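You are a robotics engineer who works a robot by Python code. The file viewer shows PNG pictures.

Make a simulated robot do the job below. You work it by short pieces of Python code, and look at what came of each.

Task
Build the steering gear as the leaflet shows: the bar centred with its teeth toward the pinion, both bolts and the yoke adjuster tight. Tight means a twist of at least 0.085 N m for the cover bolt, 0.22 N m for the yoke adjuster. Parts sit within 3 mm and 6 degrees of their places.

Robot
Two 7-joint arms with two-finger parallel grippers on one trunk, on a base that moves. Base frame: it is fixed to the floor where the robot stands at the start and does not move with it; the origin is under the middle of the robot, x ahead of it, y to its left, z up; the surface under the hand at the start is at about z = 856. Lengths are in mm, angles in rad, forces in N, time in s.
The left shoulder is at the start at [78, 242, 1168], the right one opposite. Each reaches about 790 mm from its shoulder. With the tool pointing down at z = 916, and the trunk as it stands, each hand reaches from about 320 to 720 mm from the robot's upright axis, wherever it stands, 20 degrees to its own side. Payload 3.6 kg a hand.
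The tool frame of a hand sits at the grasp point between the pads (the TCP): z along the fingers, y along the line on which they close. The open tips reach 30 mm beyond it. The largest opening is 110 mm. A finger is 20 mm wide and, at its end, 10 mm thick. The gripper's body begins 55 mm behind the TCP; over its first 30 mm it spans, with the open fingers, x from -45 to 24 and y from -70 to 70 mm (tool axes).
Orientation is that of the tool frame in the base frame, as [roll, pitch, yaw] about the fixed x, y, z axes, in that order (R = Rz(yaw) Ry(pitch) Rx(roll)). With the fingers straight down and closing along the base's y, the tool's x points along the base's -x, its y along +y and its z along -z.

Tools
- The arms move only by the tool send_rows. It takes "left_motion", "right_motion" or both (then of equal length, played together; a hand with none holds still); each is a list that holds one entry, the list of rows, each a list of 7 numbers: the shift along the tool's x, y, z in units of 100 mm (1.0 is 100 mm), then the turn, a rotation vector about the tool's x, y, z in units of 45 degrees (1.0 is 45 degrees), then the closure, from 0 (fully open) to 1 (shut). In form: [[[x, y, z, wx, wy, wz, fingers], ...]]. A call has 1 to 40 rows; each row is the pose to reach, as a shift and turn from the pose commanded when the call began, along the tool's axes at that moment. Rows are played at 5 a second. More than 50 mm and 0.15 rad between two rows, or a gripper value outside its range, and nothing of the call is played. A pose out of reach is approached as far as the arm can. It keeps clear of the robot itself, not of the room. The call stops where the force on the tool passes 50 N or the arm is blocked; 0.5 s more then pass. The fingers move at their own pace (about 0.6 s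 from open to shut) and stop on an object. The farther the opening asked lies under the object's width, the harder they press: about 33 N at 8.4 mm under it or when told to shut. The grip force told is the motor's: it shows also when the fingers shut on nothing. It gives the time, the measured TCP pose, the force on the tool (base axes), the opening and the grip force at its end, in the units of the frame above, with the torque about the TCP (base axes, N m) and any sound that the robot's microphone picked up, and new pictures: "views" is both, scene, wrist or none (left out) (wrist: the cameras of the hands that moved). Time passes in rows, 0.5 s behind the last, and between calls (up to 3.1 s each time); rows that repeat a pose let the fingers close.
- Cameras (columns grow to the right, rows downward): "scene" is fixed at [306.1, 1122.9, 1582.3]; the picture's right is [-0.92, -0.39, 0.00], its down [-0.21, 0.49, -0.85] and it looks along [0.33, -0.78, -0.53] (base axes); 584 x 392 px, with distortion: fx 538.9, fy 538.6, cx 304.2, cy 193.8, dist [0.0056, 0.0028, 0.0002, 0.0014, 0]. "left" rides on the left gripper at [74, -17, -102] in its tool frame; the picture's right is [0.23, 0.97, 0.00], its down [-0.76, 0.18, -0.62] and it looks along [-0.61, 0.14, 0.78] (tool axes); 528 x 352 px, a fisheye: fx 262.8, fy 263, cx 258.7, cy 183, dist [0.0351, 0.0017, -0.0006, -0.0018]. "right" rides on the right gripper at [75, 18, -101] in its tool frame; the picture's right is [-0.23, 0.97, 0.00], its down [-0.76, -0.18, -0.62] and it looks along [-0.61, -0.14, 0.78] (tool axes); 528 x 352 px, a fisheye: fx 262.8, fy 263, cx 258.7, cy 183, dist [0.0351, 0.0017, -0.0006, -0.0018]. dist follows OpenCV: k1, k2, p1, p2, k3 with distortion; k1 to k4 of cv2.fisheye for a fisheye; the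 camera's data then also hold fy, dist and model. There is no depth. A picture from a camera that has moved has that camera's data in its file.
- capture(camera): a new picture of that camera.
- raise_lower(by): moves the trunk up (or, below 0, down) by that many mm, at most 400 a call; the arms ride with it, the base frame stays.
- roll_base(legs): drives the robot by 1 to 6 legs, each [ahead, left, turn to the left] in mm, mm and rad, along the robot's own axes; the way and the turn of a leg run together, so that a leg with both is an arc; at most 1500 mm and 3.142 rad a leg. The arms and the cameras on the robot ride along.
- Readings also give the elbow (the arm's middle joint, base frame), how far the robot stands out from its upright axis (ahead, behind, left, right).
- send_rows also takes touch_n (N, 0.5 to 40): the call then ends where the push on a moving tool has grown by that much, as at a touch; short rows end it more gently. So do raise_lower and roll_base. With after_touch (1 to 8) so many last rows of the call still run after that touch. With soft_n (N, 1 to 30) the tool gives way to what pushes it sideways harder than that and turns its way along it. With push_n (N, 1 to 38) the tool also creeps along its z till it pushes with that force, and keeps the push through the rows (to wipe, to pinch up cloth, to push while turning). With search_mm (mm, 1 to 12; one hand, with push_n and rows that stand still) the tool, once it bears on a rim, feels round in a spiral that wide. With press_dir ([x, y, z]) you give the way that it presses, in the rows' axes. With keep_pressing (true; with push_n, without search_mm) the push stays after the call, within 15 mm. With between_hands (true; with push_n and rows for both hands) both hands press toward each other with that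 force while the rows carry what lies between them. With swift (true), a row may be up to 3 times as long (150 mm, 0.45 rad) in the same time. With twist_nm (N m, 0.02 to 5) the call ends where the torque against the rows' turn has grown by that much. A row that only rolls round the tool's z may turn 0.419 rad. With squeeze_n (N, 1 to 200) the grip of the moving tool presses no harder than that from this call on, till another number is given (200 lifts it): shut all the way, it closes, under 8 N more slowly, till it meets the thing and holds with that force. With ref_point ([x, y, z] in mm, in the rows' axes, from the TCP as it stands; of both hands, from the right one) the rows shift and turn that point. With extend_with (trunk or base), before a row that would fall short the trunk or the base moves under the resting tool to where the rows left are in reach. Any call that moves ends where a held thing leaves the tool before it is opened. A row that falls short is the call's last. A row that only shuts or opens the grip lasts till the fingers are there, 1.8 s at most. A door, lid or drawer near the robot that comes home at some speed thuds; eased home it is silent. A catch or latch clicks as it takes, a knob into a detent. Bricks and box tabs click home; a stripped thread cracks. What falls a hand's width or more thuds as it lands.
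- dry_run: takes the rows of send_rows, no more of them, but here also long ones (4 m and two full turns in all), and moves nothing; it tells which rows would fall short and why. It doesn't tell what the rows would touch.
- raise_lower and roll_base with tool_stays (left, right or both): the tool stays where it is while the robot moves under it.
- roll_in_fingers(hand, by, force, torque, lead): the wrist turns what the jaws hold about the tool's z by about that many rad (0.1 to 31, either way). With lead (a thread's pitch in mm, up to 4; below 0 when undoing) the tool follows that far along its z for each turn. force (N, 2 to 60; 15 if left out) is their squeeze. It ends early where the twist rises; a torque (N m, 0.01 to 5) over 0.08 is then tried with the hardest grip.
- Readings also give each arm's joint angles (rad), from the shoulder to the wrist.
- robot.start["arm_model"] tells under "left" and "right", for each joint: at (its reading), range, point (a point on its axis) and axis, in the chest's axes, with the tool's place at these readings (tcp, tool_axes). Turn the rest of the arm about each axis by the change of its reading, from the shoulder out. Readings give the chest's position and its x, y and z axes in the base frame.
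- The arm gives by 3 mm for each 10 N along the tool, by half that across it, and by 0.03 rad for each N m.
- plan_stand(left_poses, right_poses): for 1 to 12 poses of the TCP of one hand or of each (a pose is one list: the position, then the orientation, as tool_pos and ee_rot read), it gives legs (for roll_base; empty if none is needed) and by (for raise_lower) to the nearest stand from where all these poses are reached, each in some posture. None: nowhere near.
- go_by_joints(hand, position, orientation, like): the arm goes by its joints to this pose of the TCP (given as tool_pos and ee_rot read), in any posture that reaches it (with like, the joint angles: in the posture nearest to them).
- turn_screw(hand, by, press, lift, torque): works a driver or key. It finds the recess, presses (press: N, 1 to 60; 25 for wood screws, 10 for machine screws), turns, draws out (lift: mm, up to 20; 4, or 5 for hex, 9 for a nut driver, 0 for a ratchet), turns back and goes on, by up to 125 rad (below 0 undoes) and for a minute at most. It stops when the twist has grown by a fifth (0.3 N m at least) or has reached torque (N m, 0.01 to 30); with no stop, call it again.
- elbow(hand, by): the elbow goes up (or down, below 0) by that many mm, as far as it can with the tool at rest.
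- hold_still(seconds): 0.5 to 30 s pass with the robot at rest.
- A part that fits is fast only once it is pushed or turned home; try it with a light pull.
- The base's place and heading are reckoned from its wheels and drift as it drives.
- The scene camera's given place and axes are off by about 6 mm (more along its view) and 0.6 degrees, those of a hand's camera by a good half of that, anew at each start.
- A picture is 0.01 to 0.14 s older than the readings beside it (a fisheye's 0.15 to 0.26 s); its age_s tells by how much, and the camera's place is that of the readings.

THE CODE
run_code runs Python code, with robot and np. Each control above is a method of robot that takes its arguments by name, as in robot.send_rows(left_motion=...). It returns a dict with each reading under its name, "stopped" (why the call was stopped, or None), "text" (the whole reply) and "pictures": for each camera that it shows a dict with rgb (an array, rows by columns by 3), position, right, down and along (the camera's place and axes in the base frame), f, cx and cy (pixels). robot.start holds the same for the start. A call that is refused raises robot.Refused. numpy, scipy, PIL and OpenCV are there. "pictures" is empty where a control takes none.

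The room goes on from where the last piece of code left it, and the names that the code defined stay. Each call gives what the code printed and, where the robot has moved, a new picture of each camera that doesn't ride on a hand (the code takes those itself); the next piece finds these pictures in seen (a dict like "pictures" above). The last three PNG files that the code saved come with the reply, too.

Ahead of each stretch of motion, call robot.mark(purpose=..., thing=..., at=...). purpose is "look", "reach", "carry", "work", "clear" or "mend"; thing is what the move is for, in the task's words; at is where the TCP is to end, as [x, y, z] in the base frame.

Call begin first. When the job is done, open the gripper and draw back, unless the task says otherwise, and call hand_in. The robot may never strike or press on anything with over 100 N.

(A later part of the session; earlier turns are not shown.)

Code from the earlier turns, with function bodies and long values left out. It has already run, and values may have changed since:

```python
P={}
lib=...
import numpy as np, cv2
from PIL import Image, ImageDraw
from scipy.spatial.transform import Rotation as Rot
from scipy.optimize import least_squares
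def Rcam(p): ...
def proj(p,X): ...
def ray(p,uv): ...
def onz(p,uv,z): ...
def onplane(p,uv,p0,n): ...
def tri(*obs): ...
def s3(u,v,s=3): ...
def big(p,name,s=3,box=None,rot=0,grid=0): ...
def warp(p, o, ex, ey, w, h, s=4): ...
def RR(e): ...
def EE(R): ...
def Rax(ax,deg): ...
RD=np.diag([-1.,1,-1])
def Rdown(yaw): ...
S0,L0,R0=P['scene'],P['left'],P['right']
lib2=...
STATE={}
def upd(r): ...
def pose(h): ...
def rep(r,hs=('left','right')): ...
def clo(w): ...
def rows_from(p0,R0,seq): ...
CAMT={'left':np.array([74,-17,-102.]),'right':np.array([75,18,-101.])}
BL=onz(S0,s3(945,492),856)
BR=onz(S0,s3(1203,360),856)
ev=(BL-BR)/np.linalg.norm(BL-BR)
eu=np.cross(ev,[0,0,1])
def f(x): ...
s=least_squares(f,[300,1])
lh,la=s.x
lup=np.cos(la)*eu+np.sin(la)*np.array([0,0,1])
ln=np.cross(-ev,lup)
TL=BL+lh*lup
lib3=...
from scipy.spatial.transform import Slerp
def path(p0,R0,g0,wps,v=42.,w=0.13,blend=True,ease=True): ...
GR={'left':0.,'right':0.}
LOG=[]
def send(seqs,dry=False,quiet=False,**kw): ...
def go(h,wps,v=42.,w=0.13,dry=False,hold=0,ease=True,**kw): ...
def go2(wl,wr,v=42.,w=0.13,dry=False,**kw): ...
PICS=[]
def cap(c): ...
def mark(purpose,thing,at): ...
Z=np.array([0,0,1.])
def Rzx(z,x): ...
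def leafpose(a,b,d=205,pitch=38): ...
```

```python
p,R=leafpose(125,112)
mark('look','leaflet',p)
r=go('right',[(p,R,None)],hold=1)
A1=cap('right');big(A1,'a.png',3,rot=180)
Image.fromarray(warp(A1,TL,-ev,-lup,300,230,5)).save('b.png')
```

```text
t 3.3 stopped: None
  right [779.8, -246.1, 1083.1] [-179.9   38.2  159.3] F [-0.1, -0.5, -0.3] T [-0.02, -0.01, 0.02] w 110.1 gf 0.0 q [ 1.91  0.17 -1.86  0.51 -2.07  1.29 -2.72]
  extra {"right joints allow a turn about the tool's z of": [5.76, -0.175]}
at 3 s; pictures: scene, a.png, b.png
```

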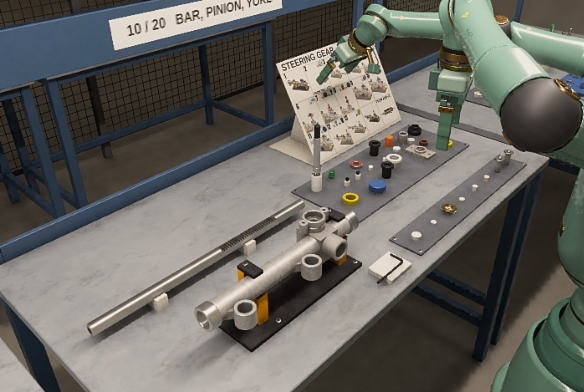

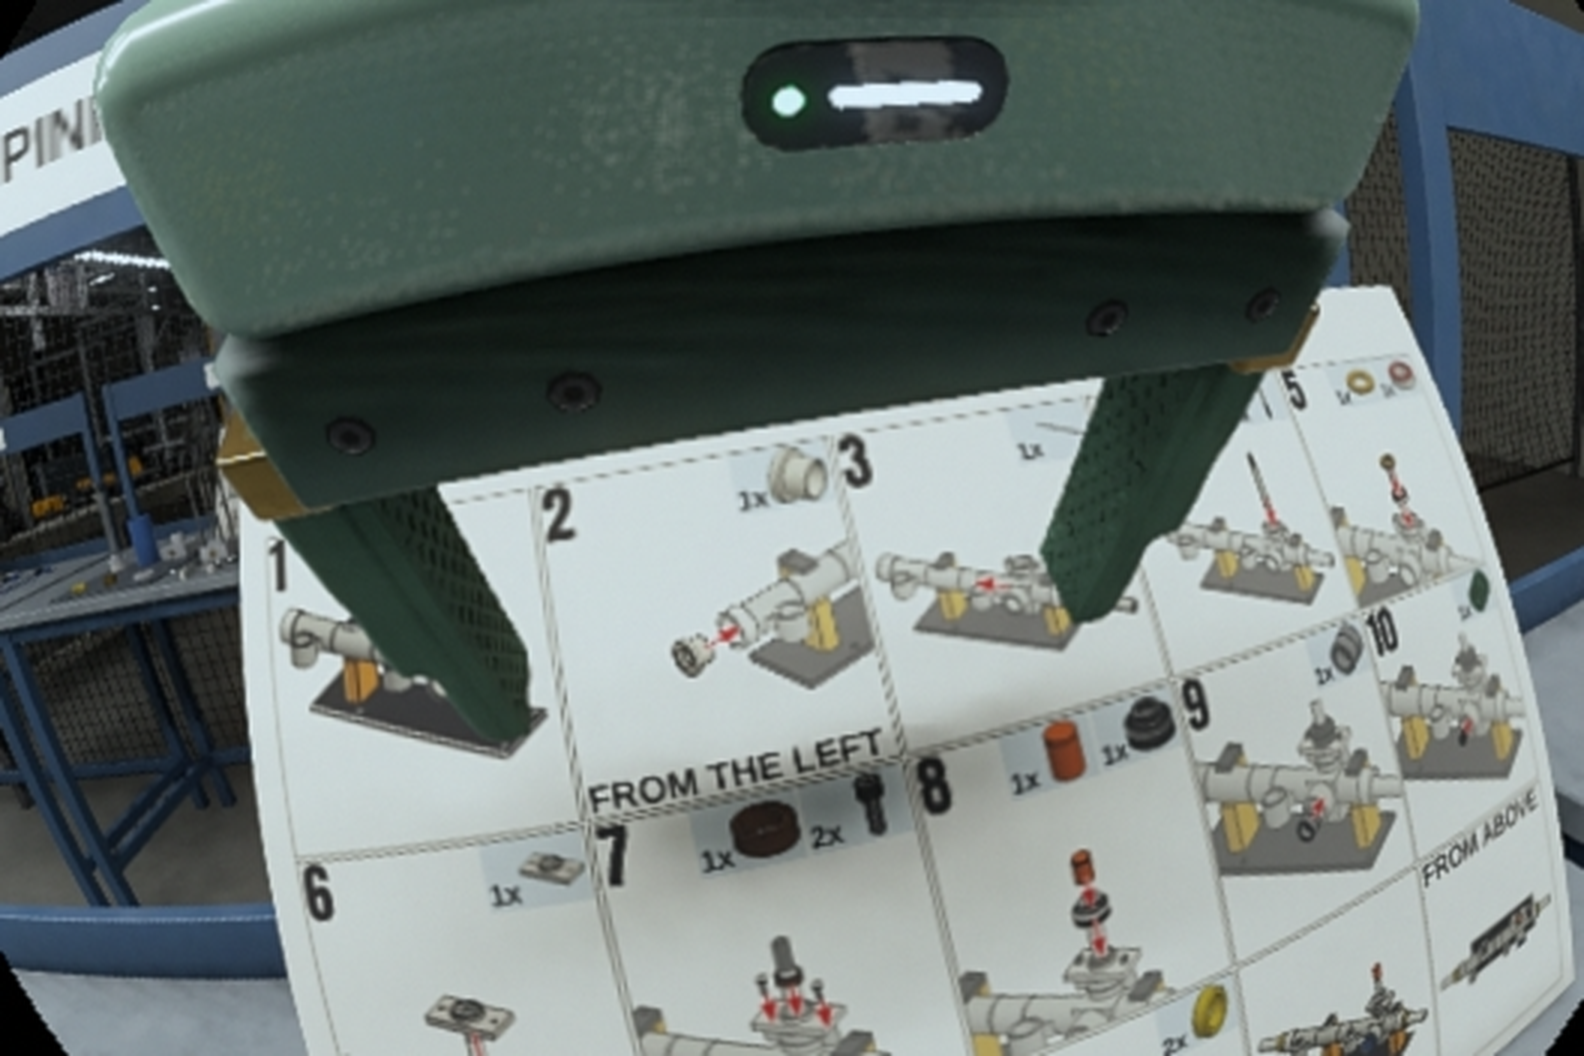

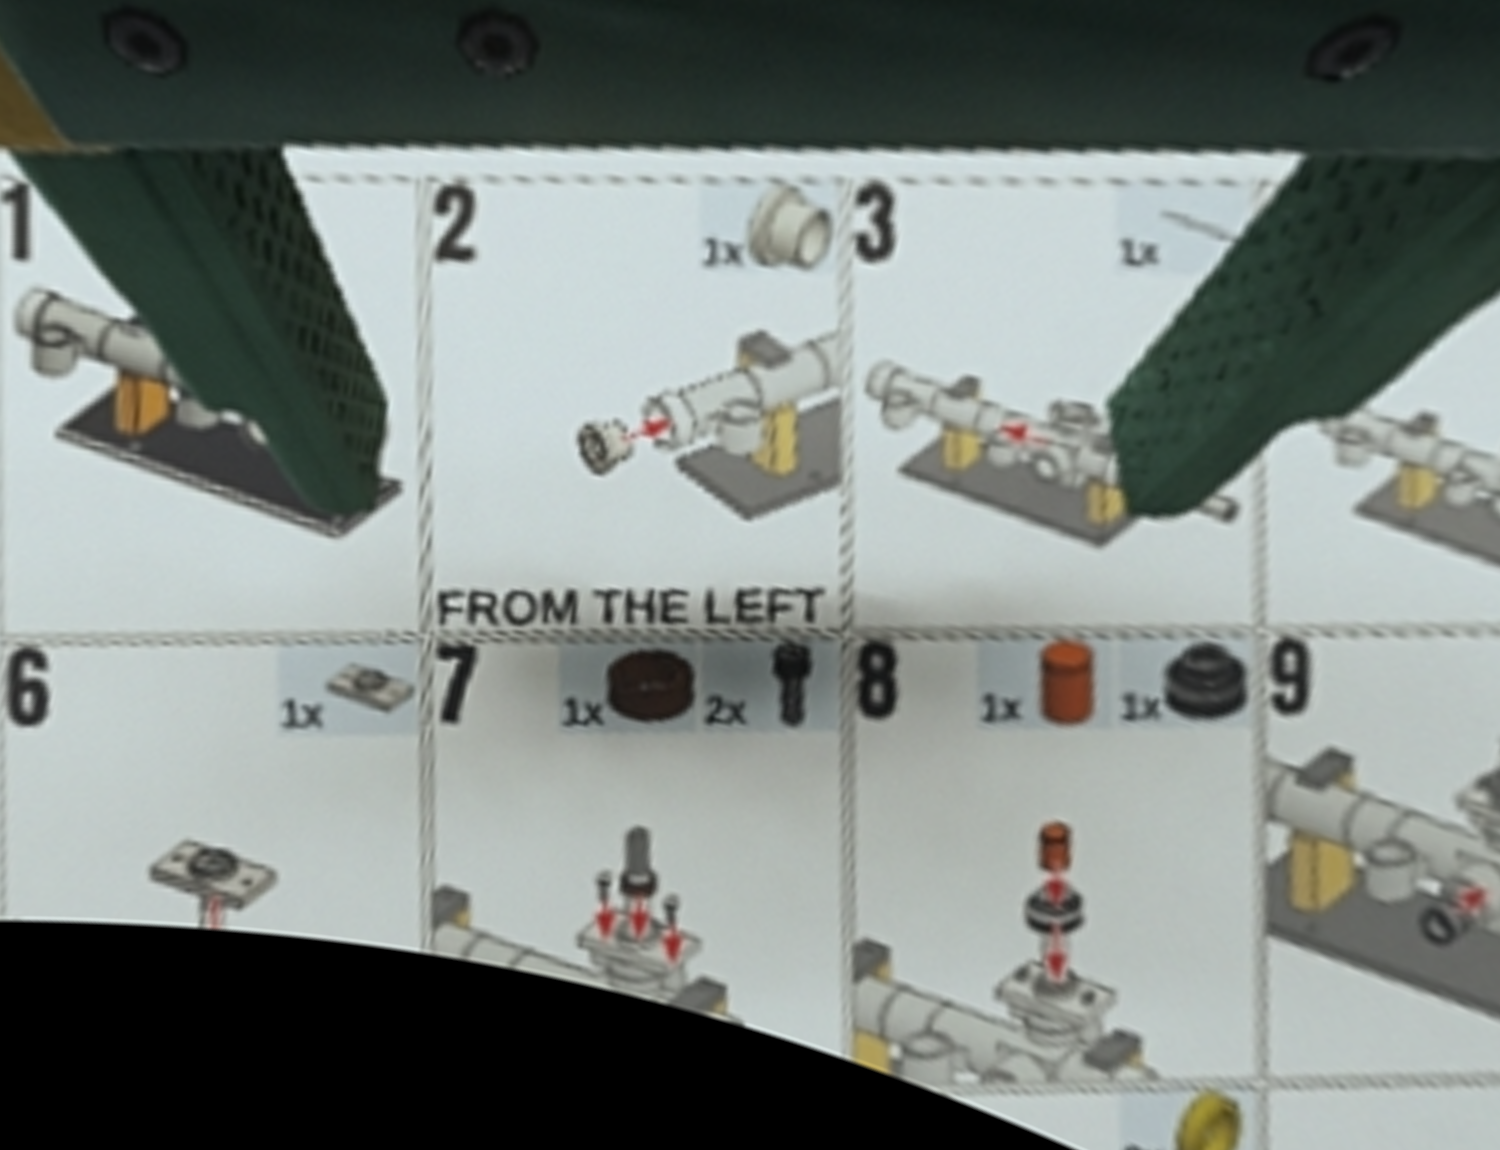

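```python
p,R=leafpose(308,122,200)
mark('look','leaflet',p)
r=go('right',[(p,R,None)],hold=1)
A2=cap('right');big(A2,'a.png',3,rot=180)
Image.fromarray(warp(A2,TL-ev*160-lup*20,-ev,-lup,255,230,6)).save('b.png')
```

```text
t 4.9 stopped: None
  right [713.0, -415.3, 1071.7] [179.8  38.  159.2] F [-0.4, -0.5, 0.5] T [-0.01, 0.03, 0.01] w 110.1 gf 0.0 q [ 2.01  0.74 -1.91  1.08 -2.11  1.21 -2.68]
  extra {"right joints allow a turn about the tool's z of": [5.934, -0.349]}
at 5 s; pictures: scene, a.png, b.png
```

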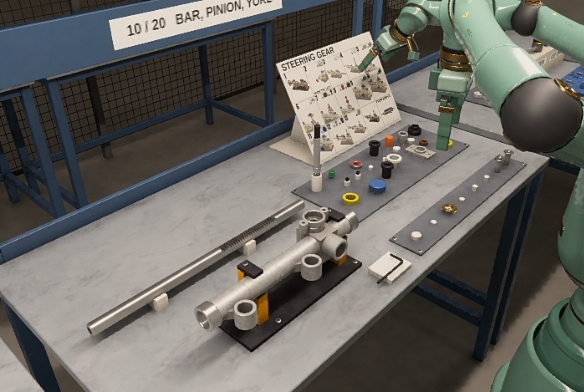

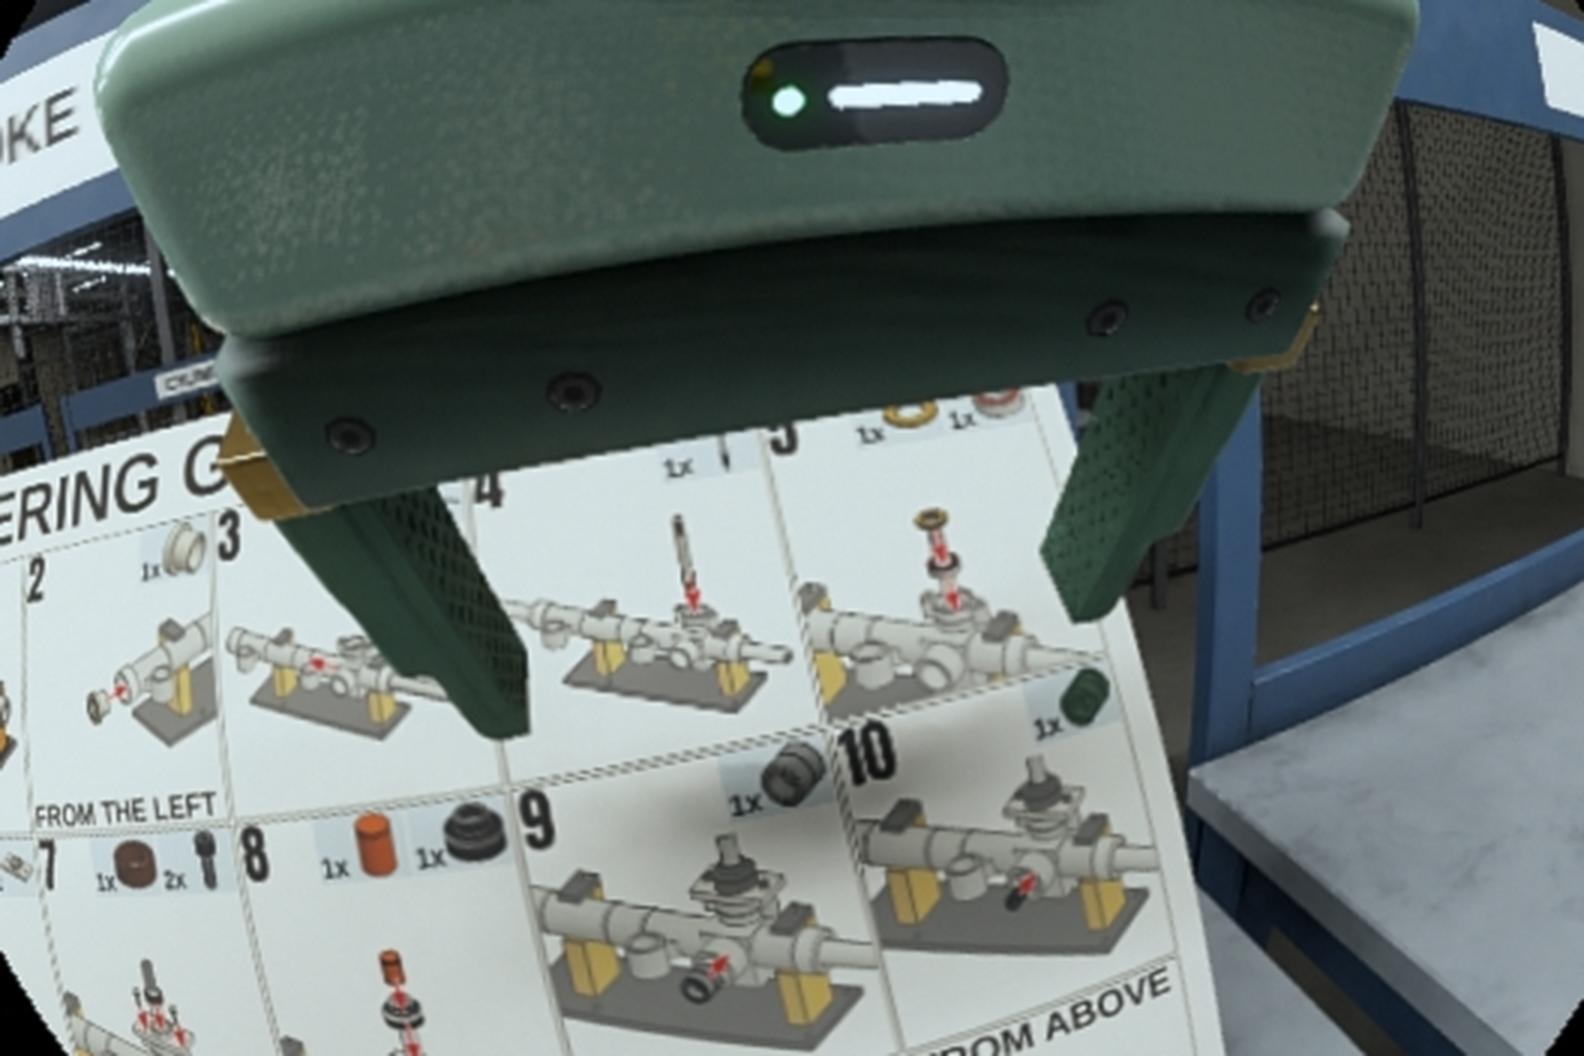

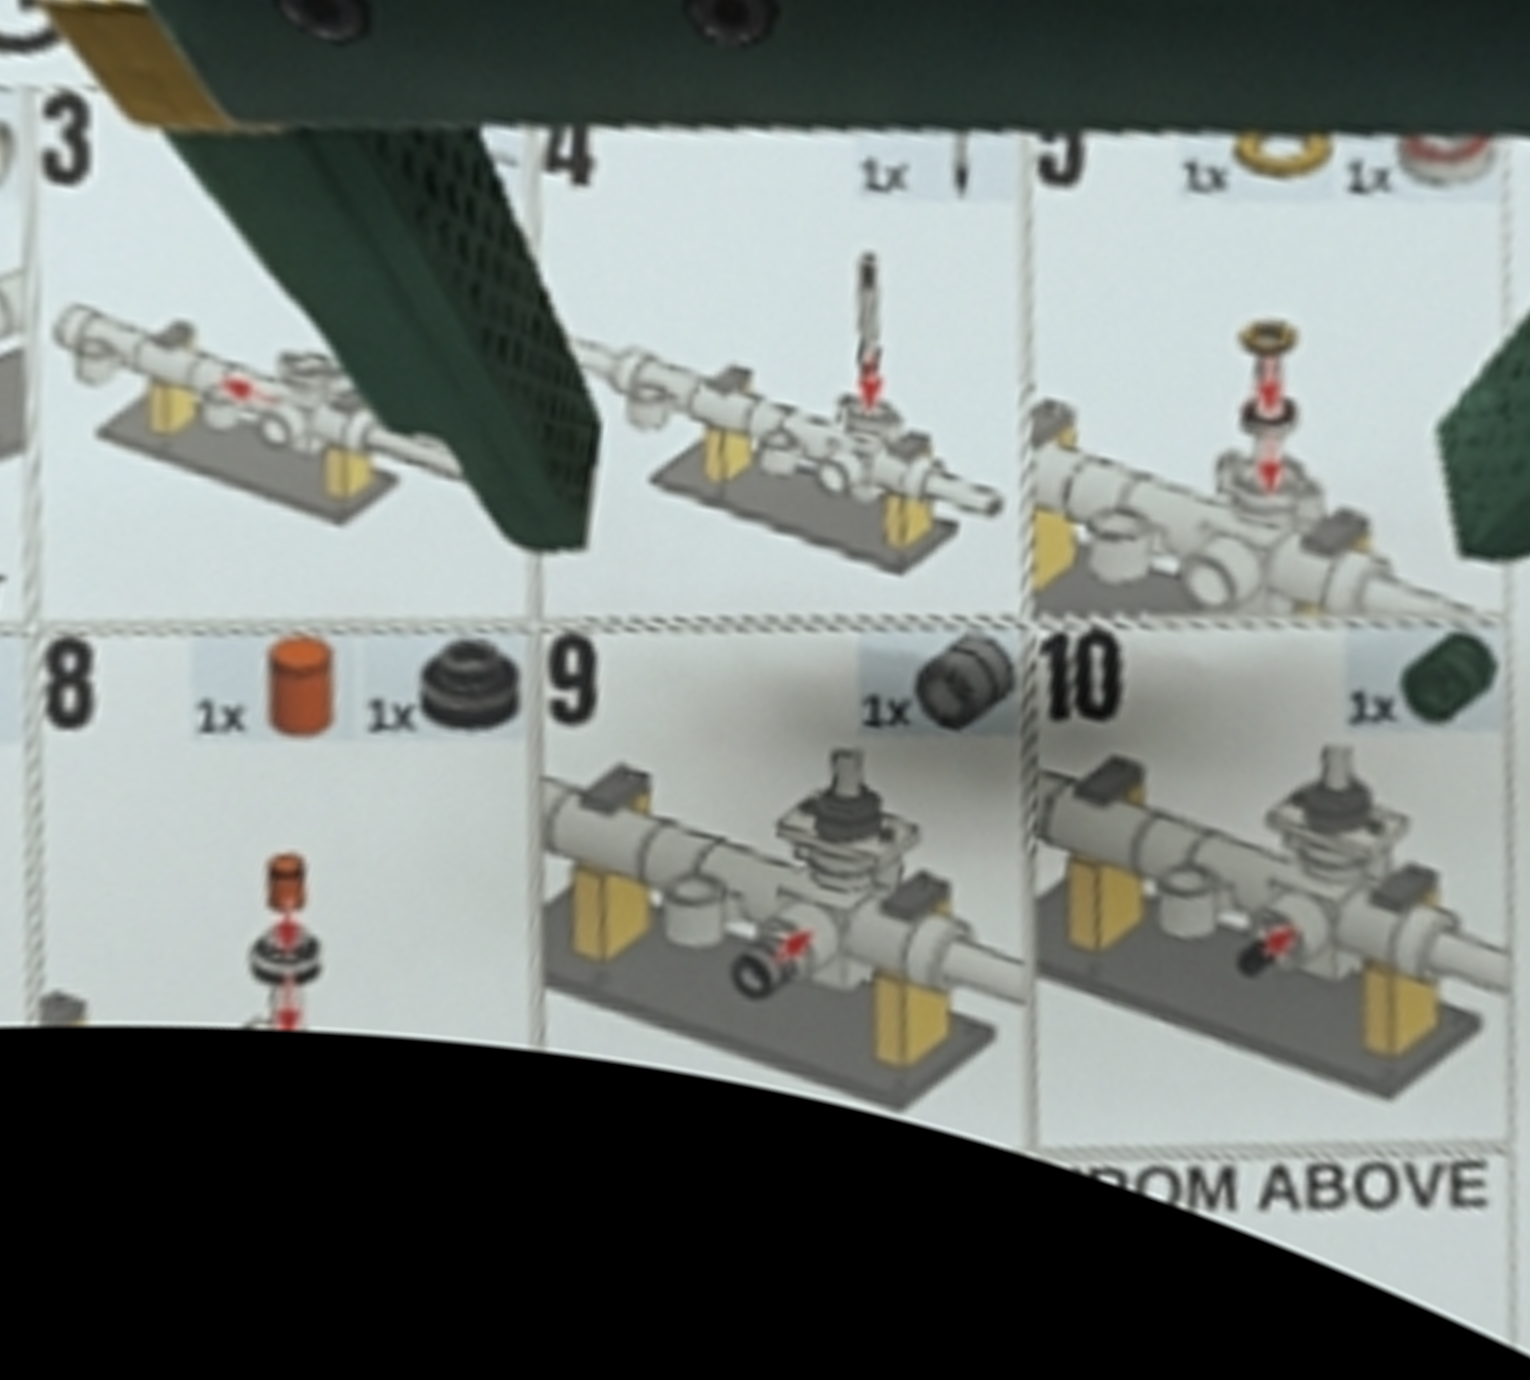

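```python
p,R=leafpose(300,232,192,36)
mark('look','leaflet',p);print(p,(p+R[:,2]*30-TL)@ln)
r=go('right',[(p,R,None)],hold=1)
A3=cap('right');big(A3,'a.png',3,rot=180)
Image.fromarray(warp(A3,TL-ev*160-lup*170,-ev,-lup,255,130,7)).save('b.png')
```

```text
[ 671.2  -391.44  968.46] 41.854393112284804
t 6.6 stopped: None
  right [671.8, -392.1, 968.7] [179.9  35.8 159.1] F [-0.2, 0.0, -1.4] T [0.02, 0.0, 0.0] w 110.1 gf 0.1 q [ 1.88  0.84 -1.96  1.36 -2.28  1.12 -2.36]
  extra {"right joints allow a turn about the tool's z of": [5.76, -0.698]}
at 7 s; pictures: scene, a.png, b.png
```

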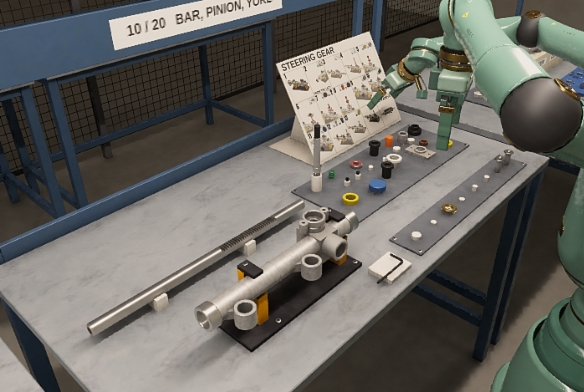

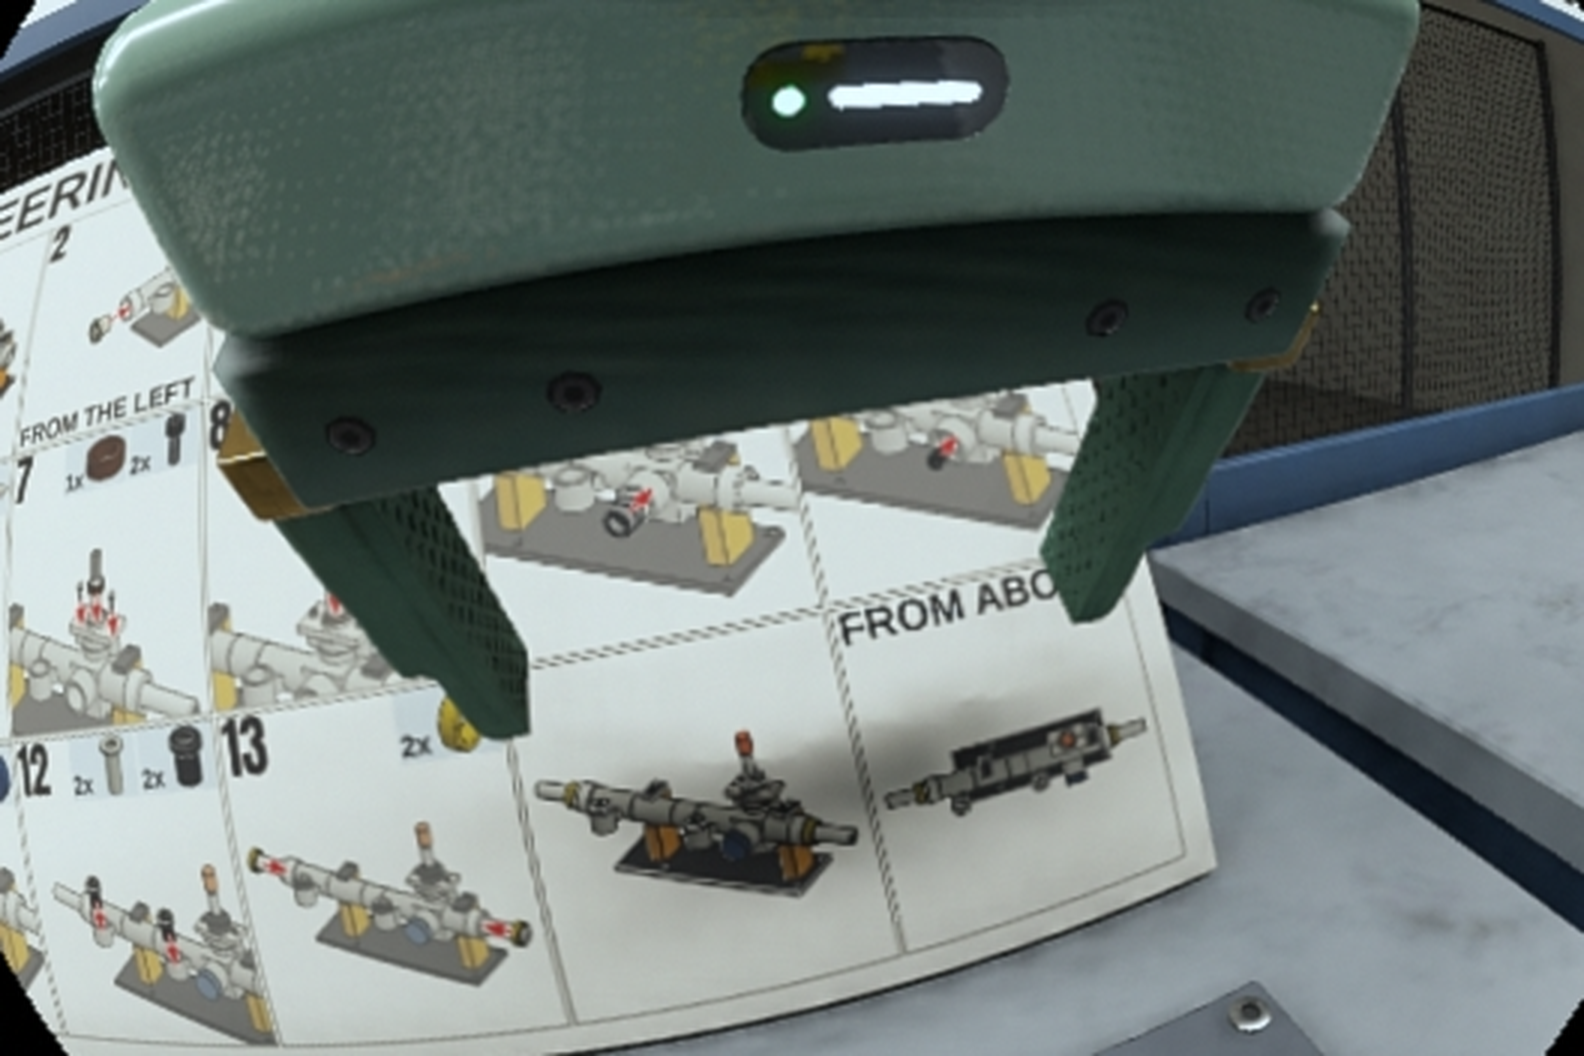

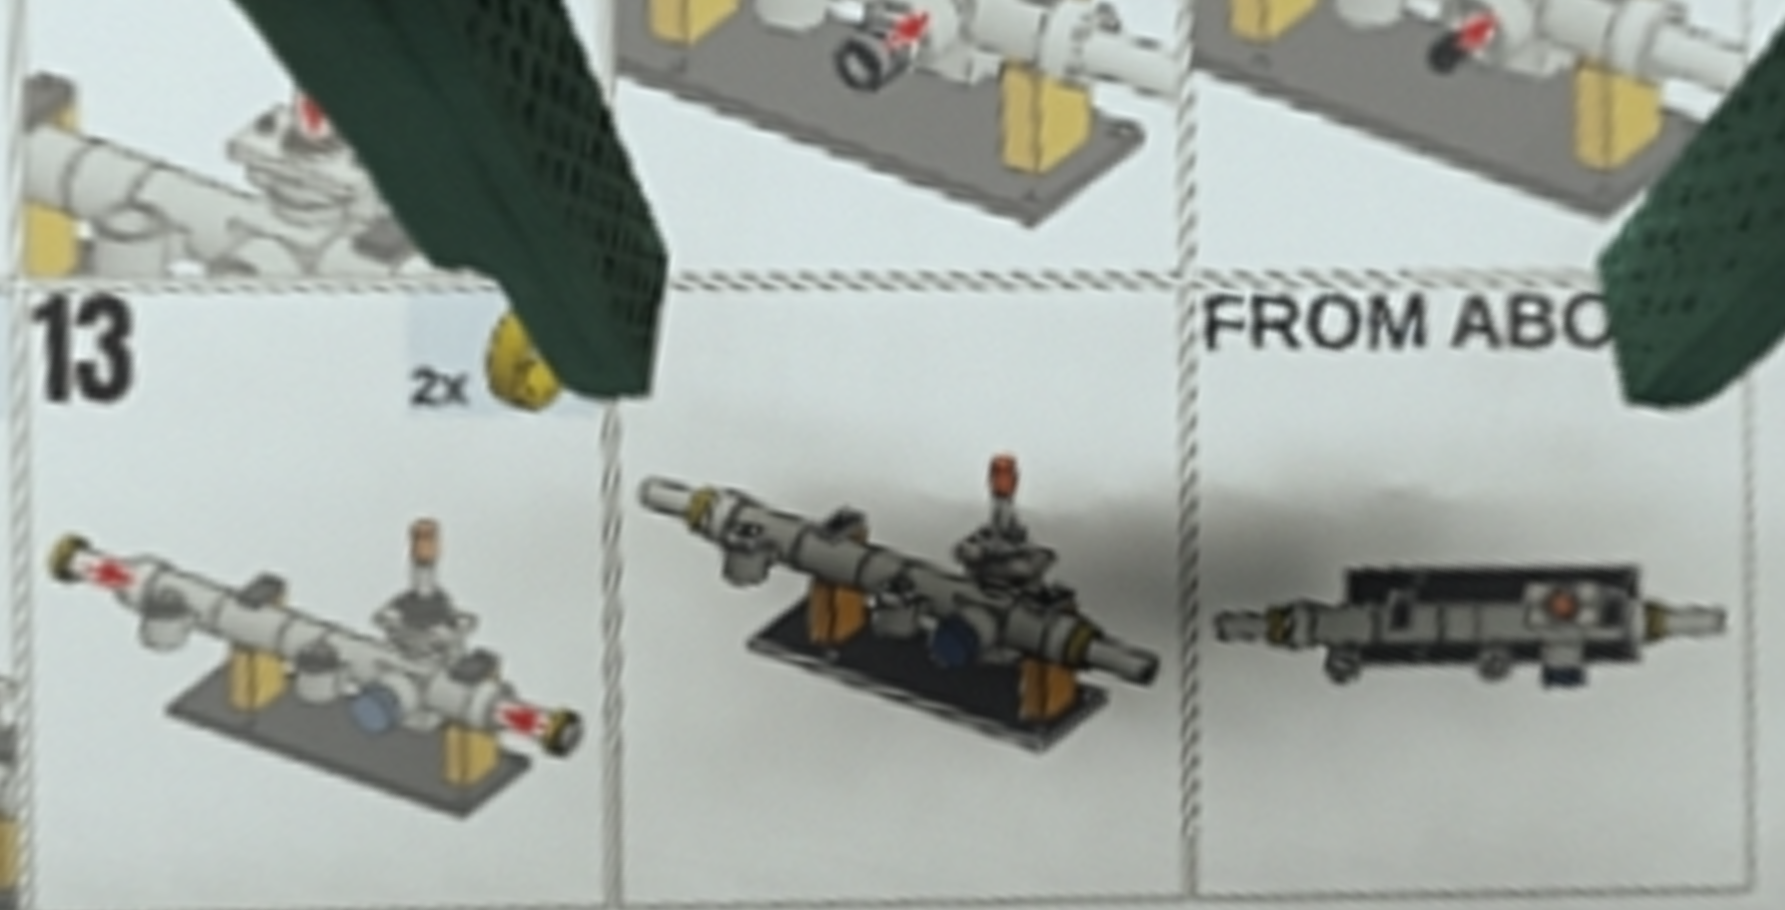

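```python
p,R=leafpose(108,215,196,36)
mark('look','leaflet',p);print(p,(p+R[:,2]*30-TL)@ln)
r=go('right',[(p,R,None)],hold=1)
A4=cap('right');big(A4,'a.png',3,rot=180)
Image.fromarray(warp(A4,TL-lup*140,-ev,-lup,255,160,7)).save('b.png')
```

```text
[ 743.79 -213.62  985.17] 45.85439311228476
t 8.3 stopped: None
  right [742.4, -213.6, 984.6] [-180.    35.9  159.6] F [0.3, 0.4, -0.4] T [-0.05, -0.01, -0.03] w 110.1 gf 0.0 q [ 1.82  0.29 -1.91  0.91 -2.22  1.24 -2.34]
  extra {"right joints allow a turn about the tool's z of": [5.585, -0.698]}
at 8 s; pictures: scene, a.png, b.png
```

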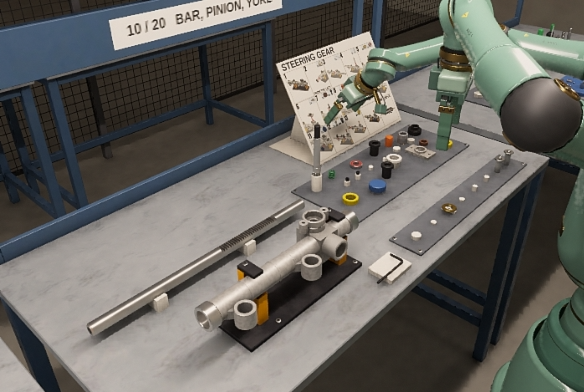

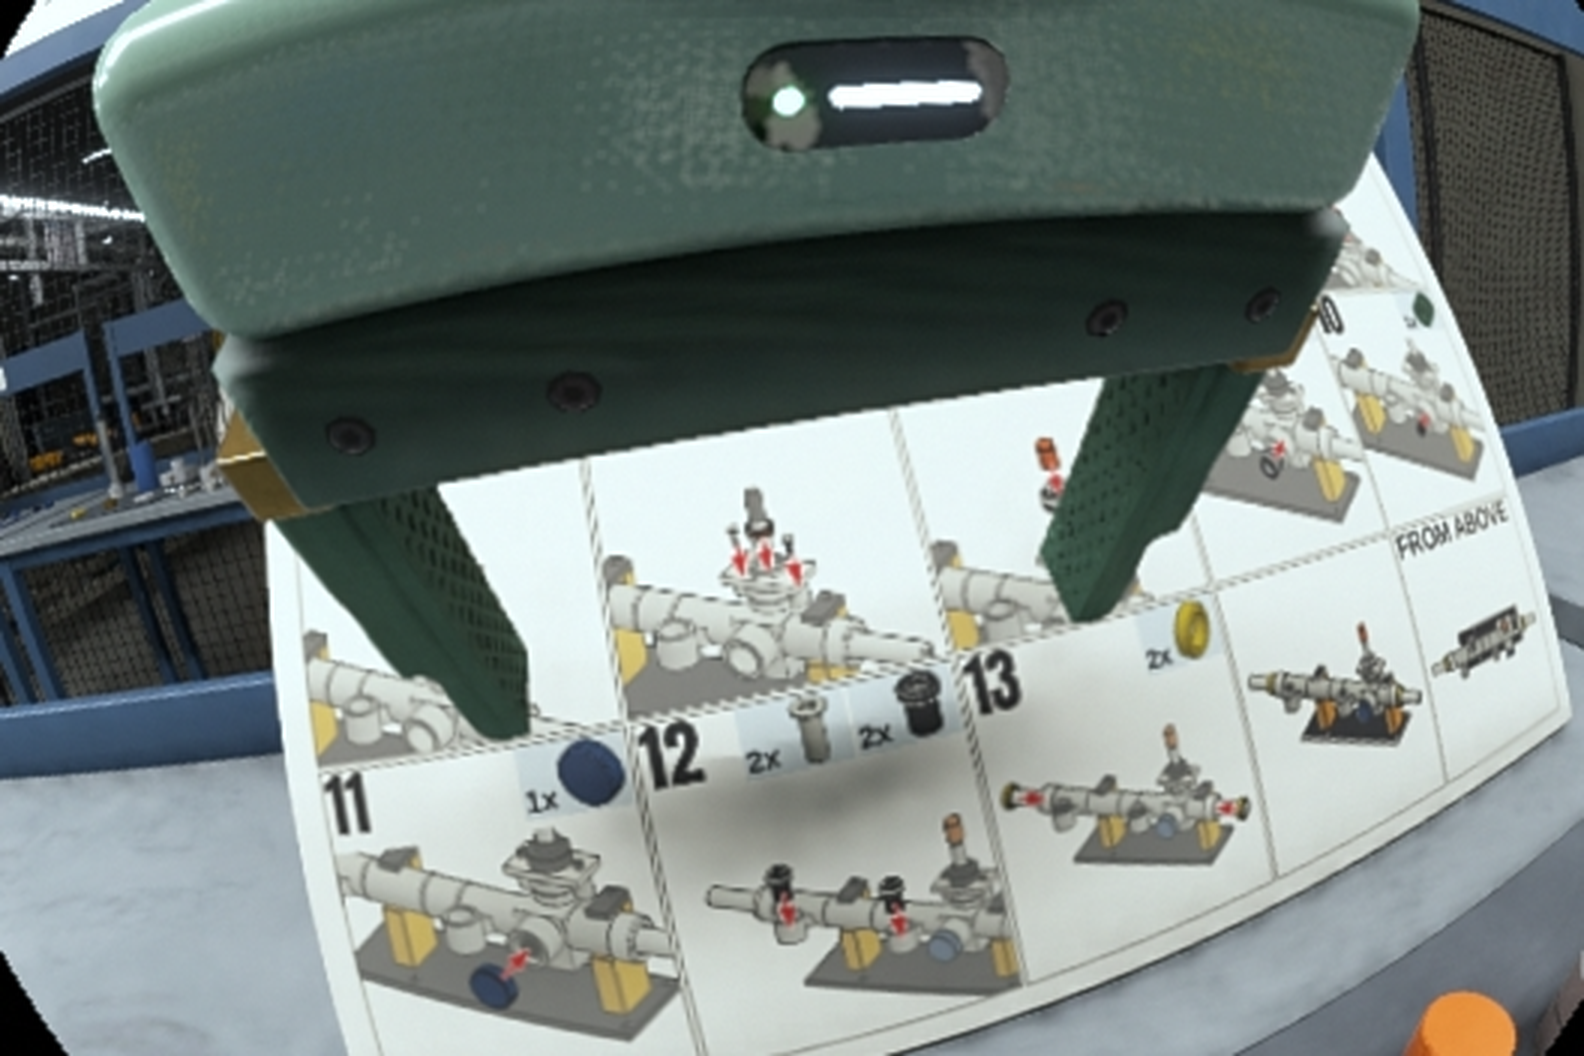

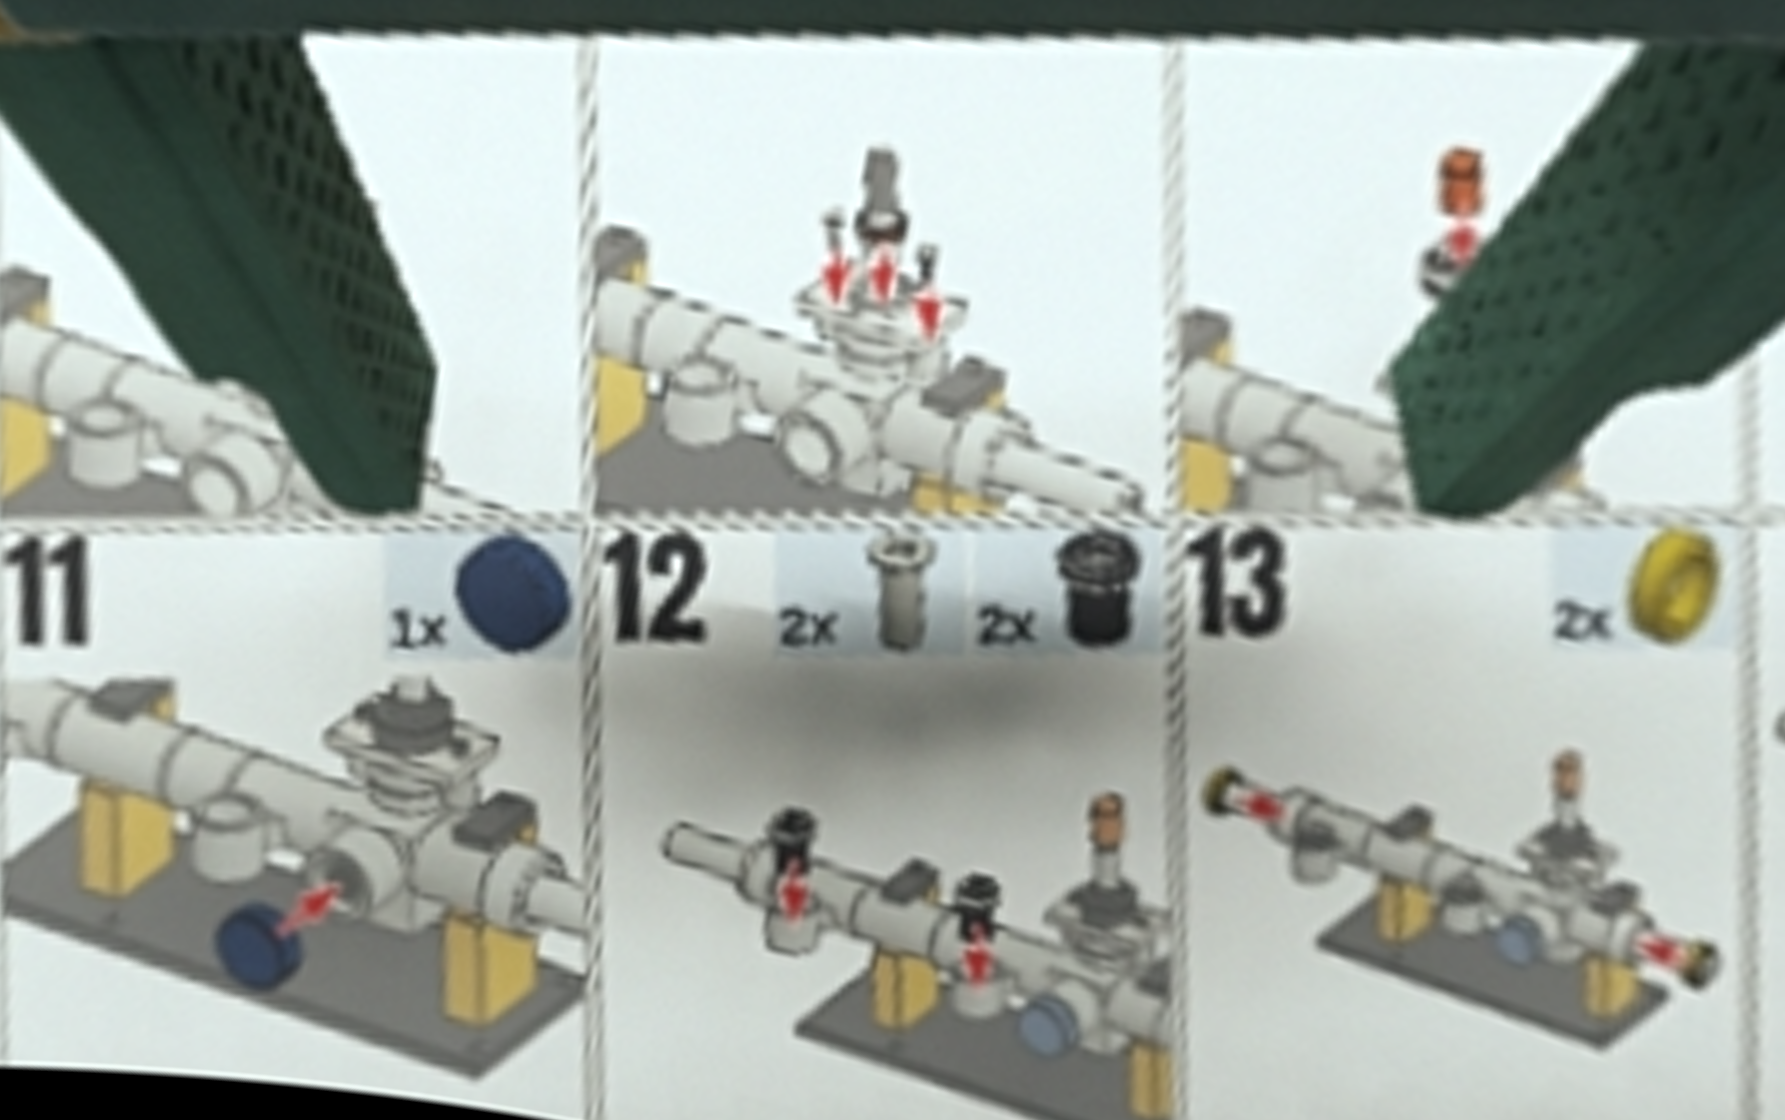

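```python
for l in LOG: print(l['robot x, y, heading'],l['chest position'],l['chest axes'][0],l['stands out'],l['right_elbow'])
for p in PICS:
    if p['cam']!='scene': print(p['cam'],p['Rt'].T@(p['position']-p['tcp']),np.degrees(Rot.from_matrix(p['Rt'].T@Rcam(p)).as_rotvec()))
big(S0,'a.png',8,(285,115,480,230),grid=10)
big(R0,'b.png',6,(110,45,390,180),grid=10)
big(S0,'c.png',7,(180,195,420,360),grid=10)
```

```text
[1.9, -1.8, -0.003] [59.6, 0.6, 1171.0] [0.9867, 0.0, -0.1628] [826.0, 273.0, 506.0, 336.0] [387.0, -264.7, 1212.6]
[1.9, -1.8, -0.003] [59.5, 0.3, 1171.0] [0.9867, 0.0001, -0.1626] [761.0, 273.0, 506.0, 503.0] [320.4, -433.5, 1227.7]
[1.9, -1.8, -0.003] [59.5, 0.5, 1171.0] [0.9867, 0.0, -0.1627] [718.0, 273.0, 506.0, 528.0] [306.2, -454.7, 1187.5]
[1.9, -1.8, -0.003] [59.6, 0.7, 1171.0] [0.9867, -0.0001, -0.1628] [789.0, 273.0, 506.0, 380.0] [385.8, -303.0, 1183.6]
left [  72.99  -17.78 -101.07] [-32.47 -25.71  73.76]
right [ 75.91  15.7  -99.23] [-27.47 -34.41  98.66]
right [  77.22   15.96 -101.3 ] [-27.31 -34.55  98.76]
right [ 74.08  16.52 -99.18] [-27.28 -34.57  98.78]
right [  74.19   16.16 -101.2 ] [-27.44 -34.47  98.69]
right [ 75.68  16.72 -99.55] [-27.35 -34.8   98.72]
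at 8 s; pictures: a.png, b.png, c.png
```

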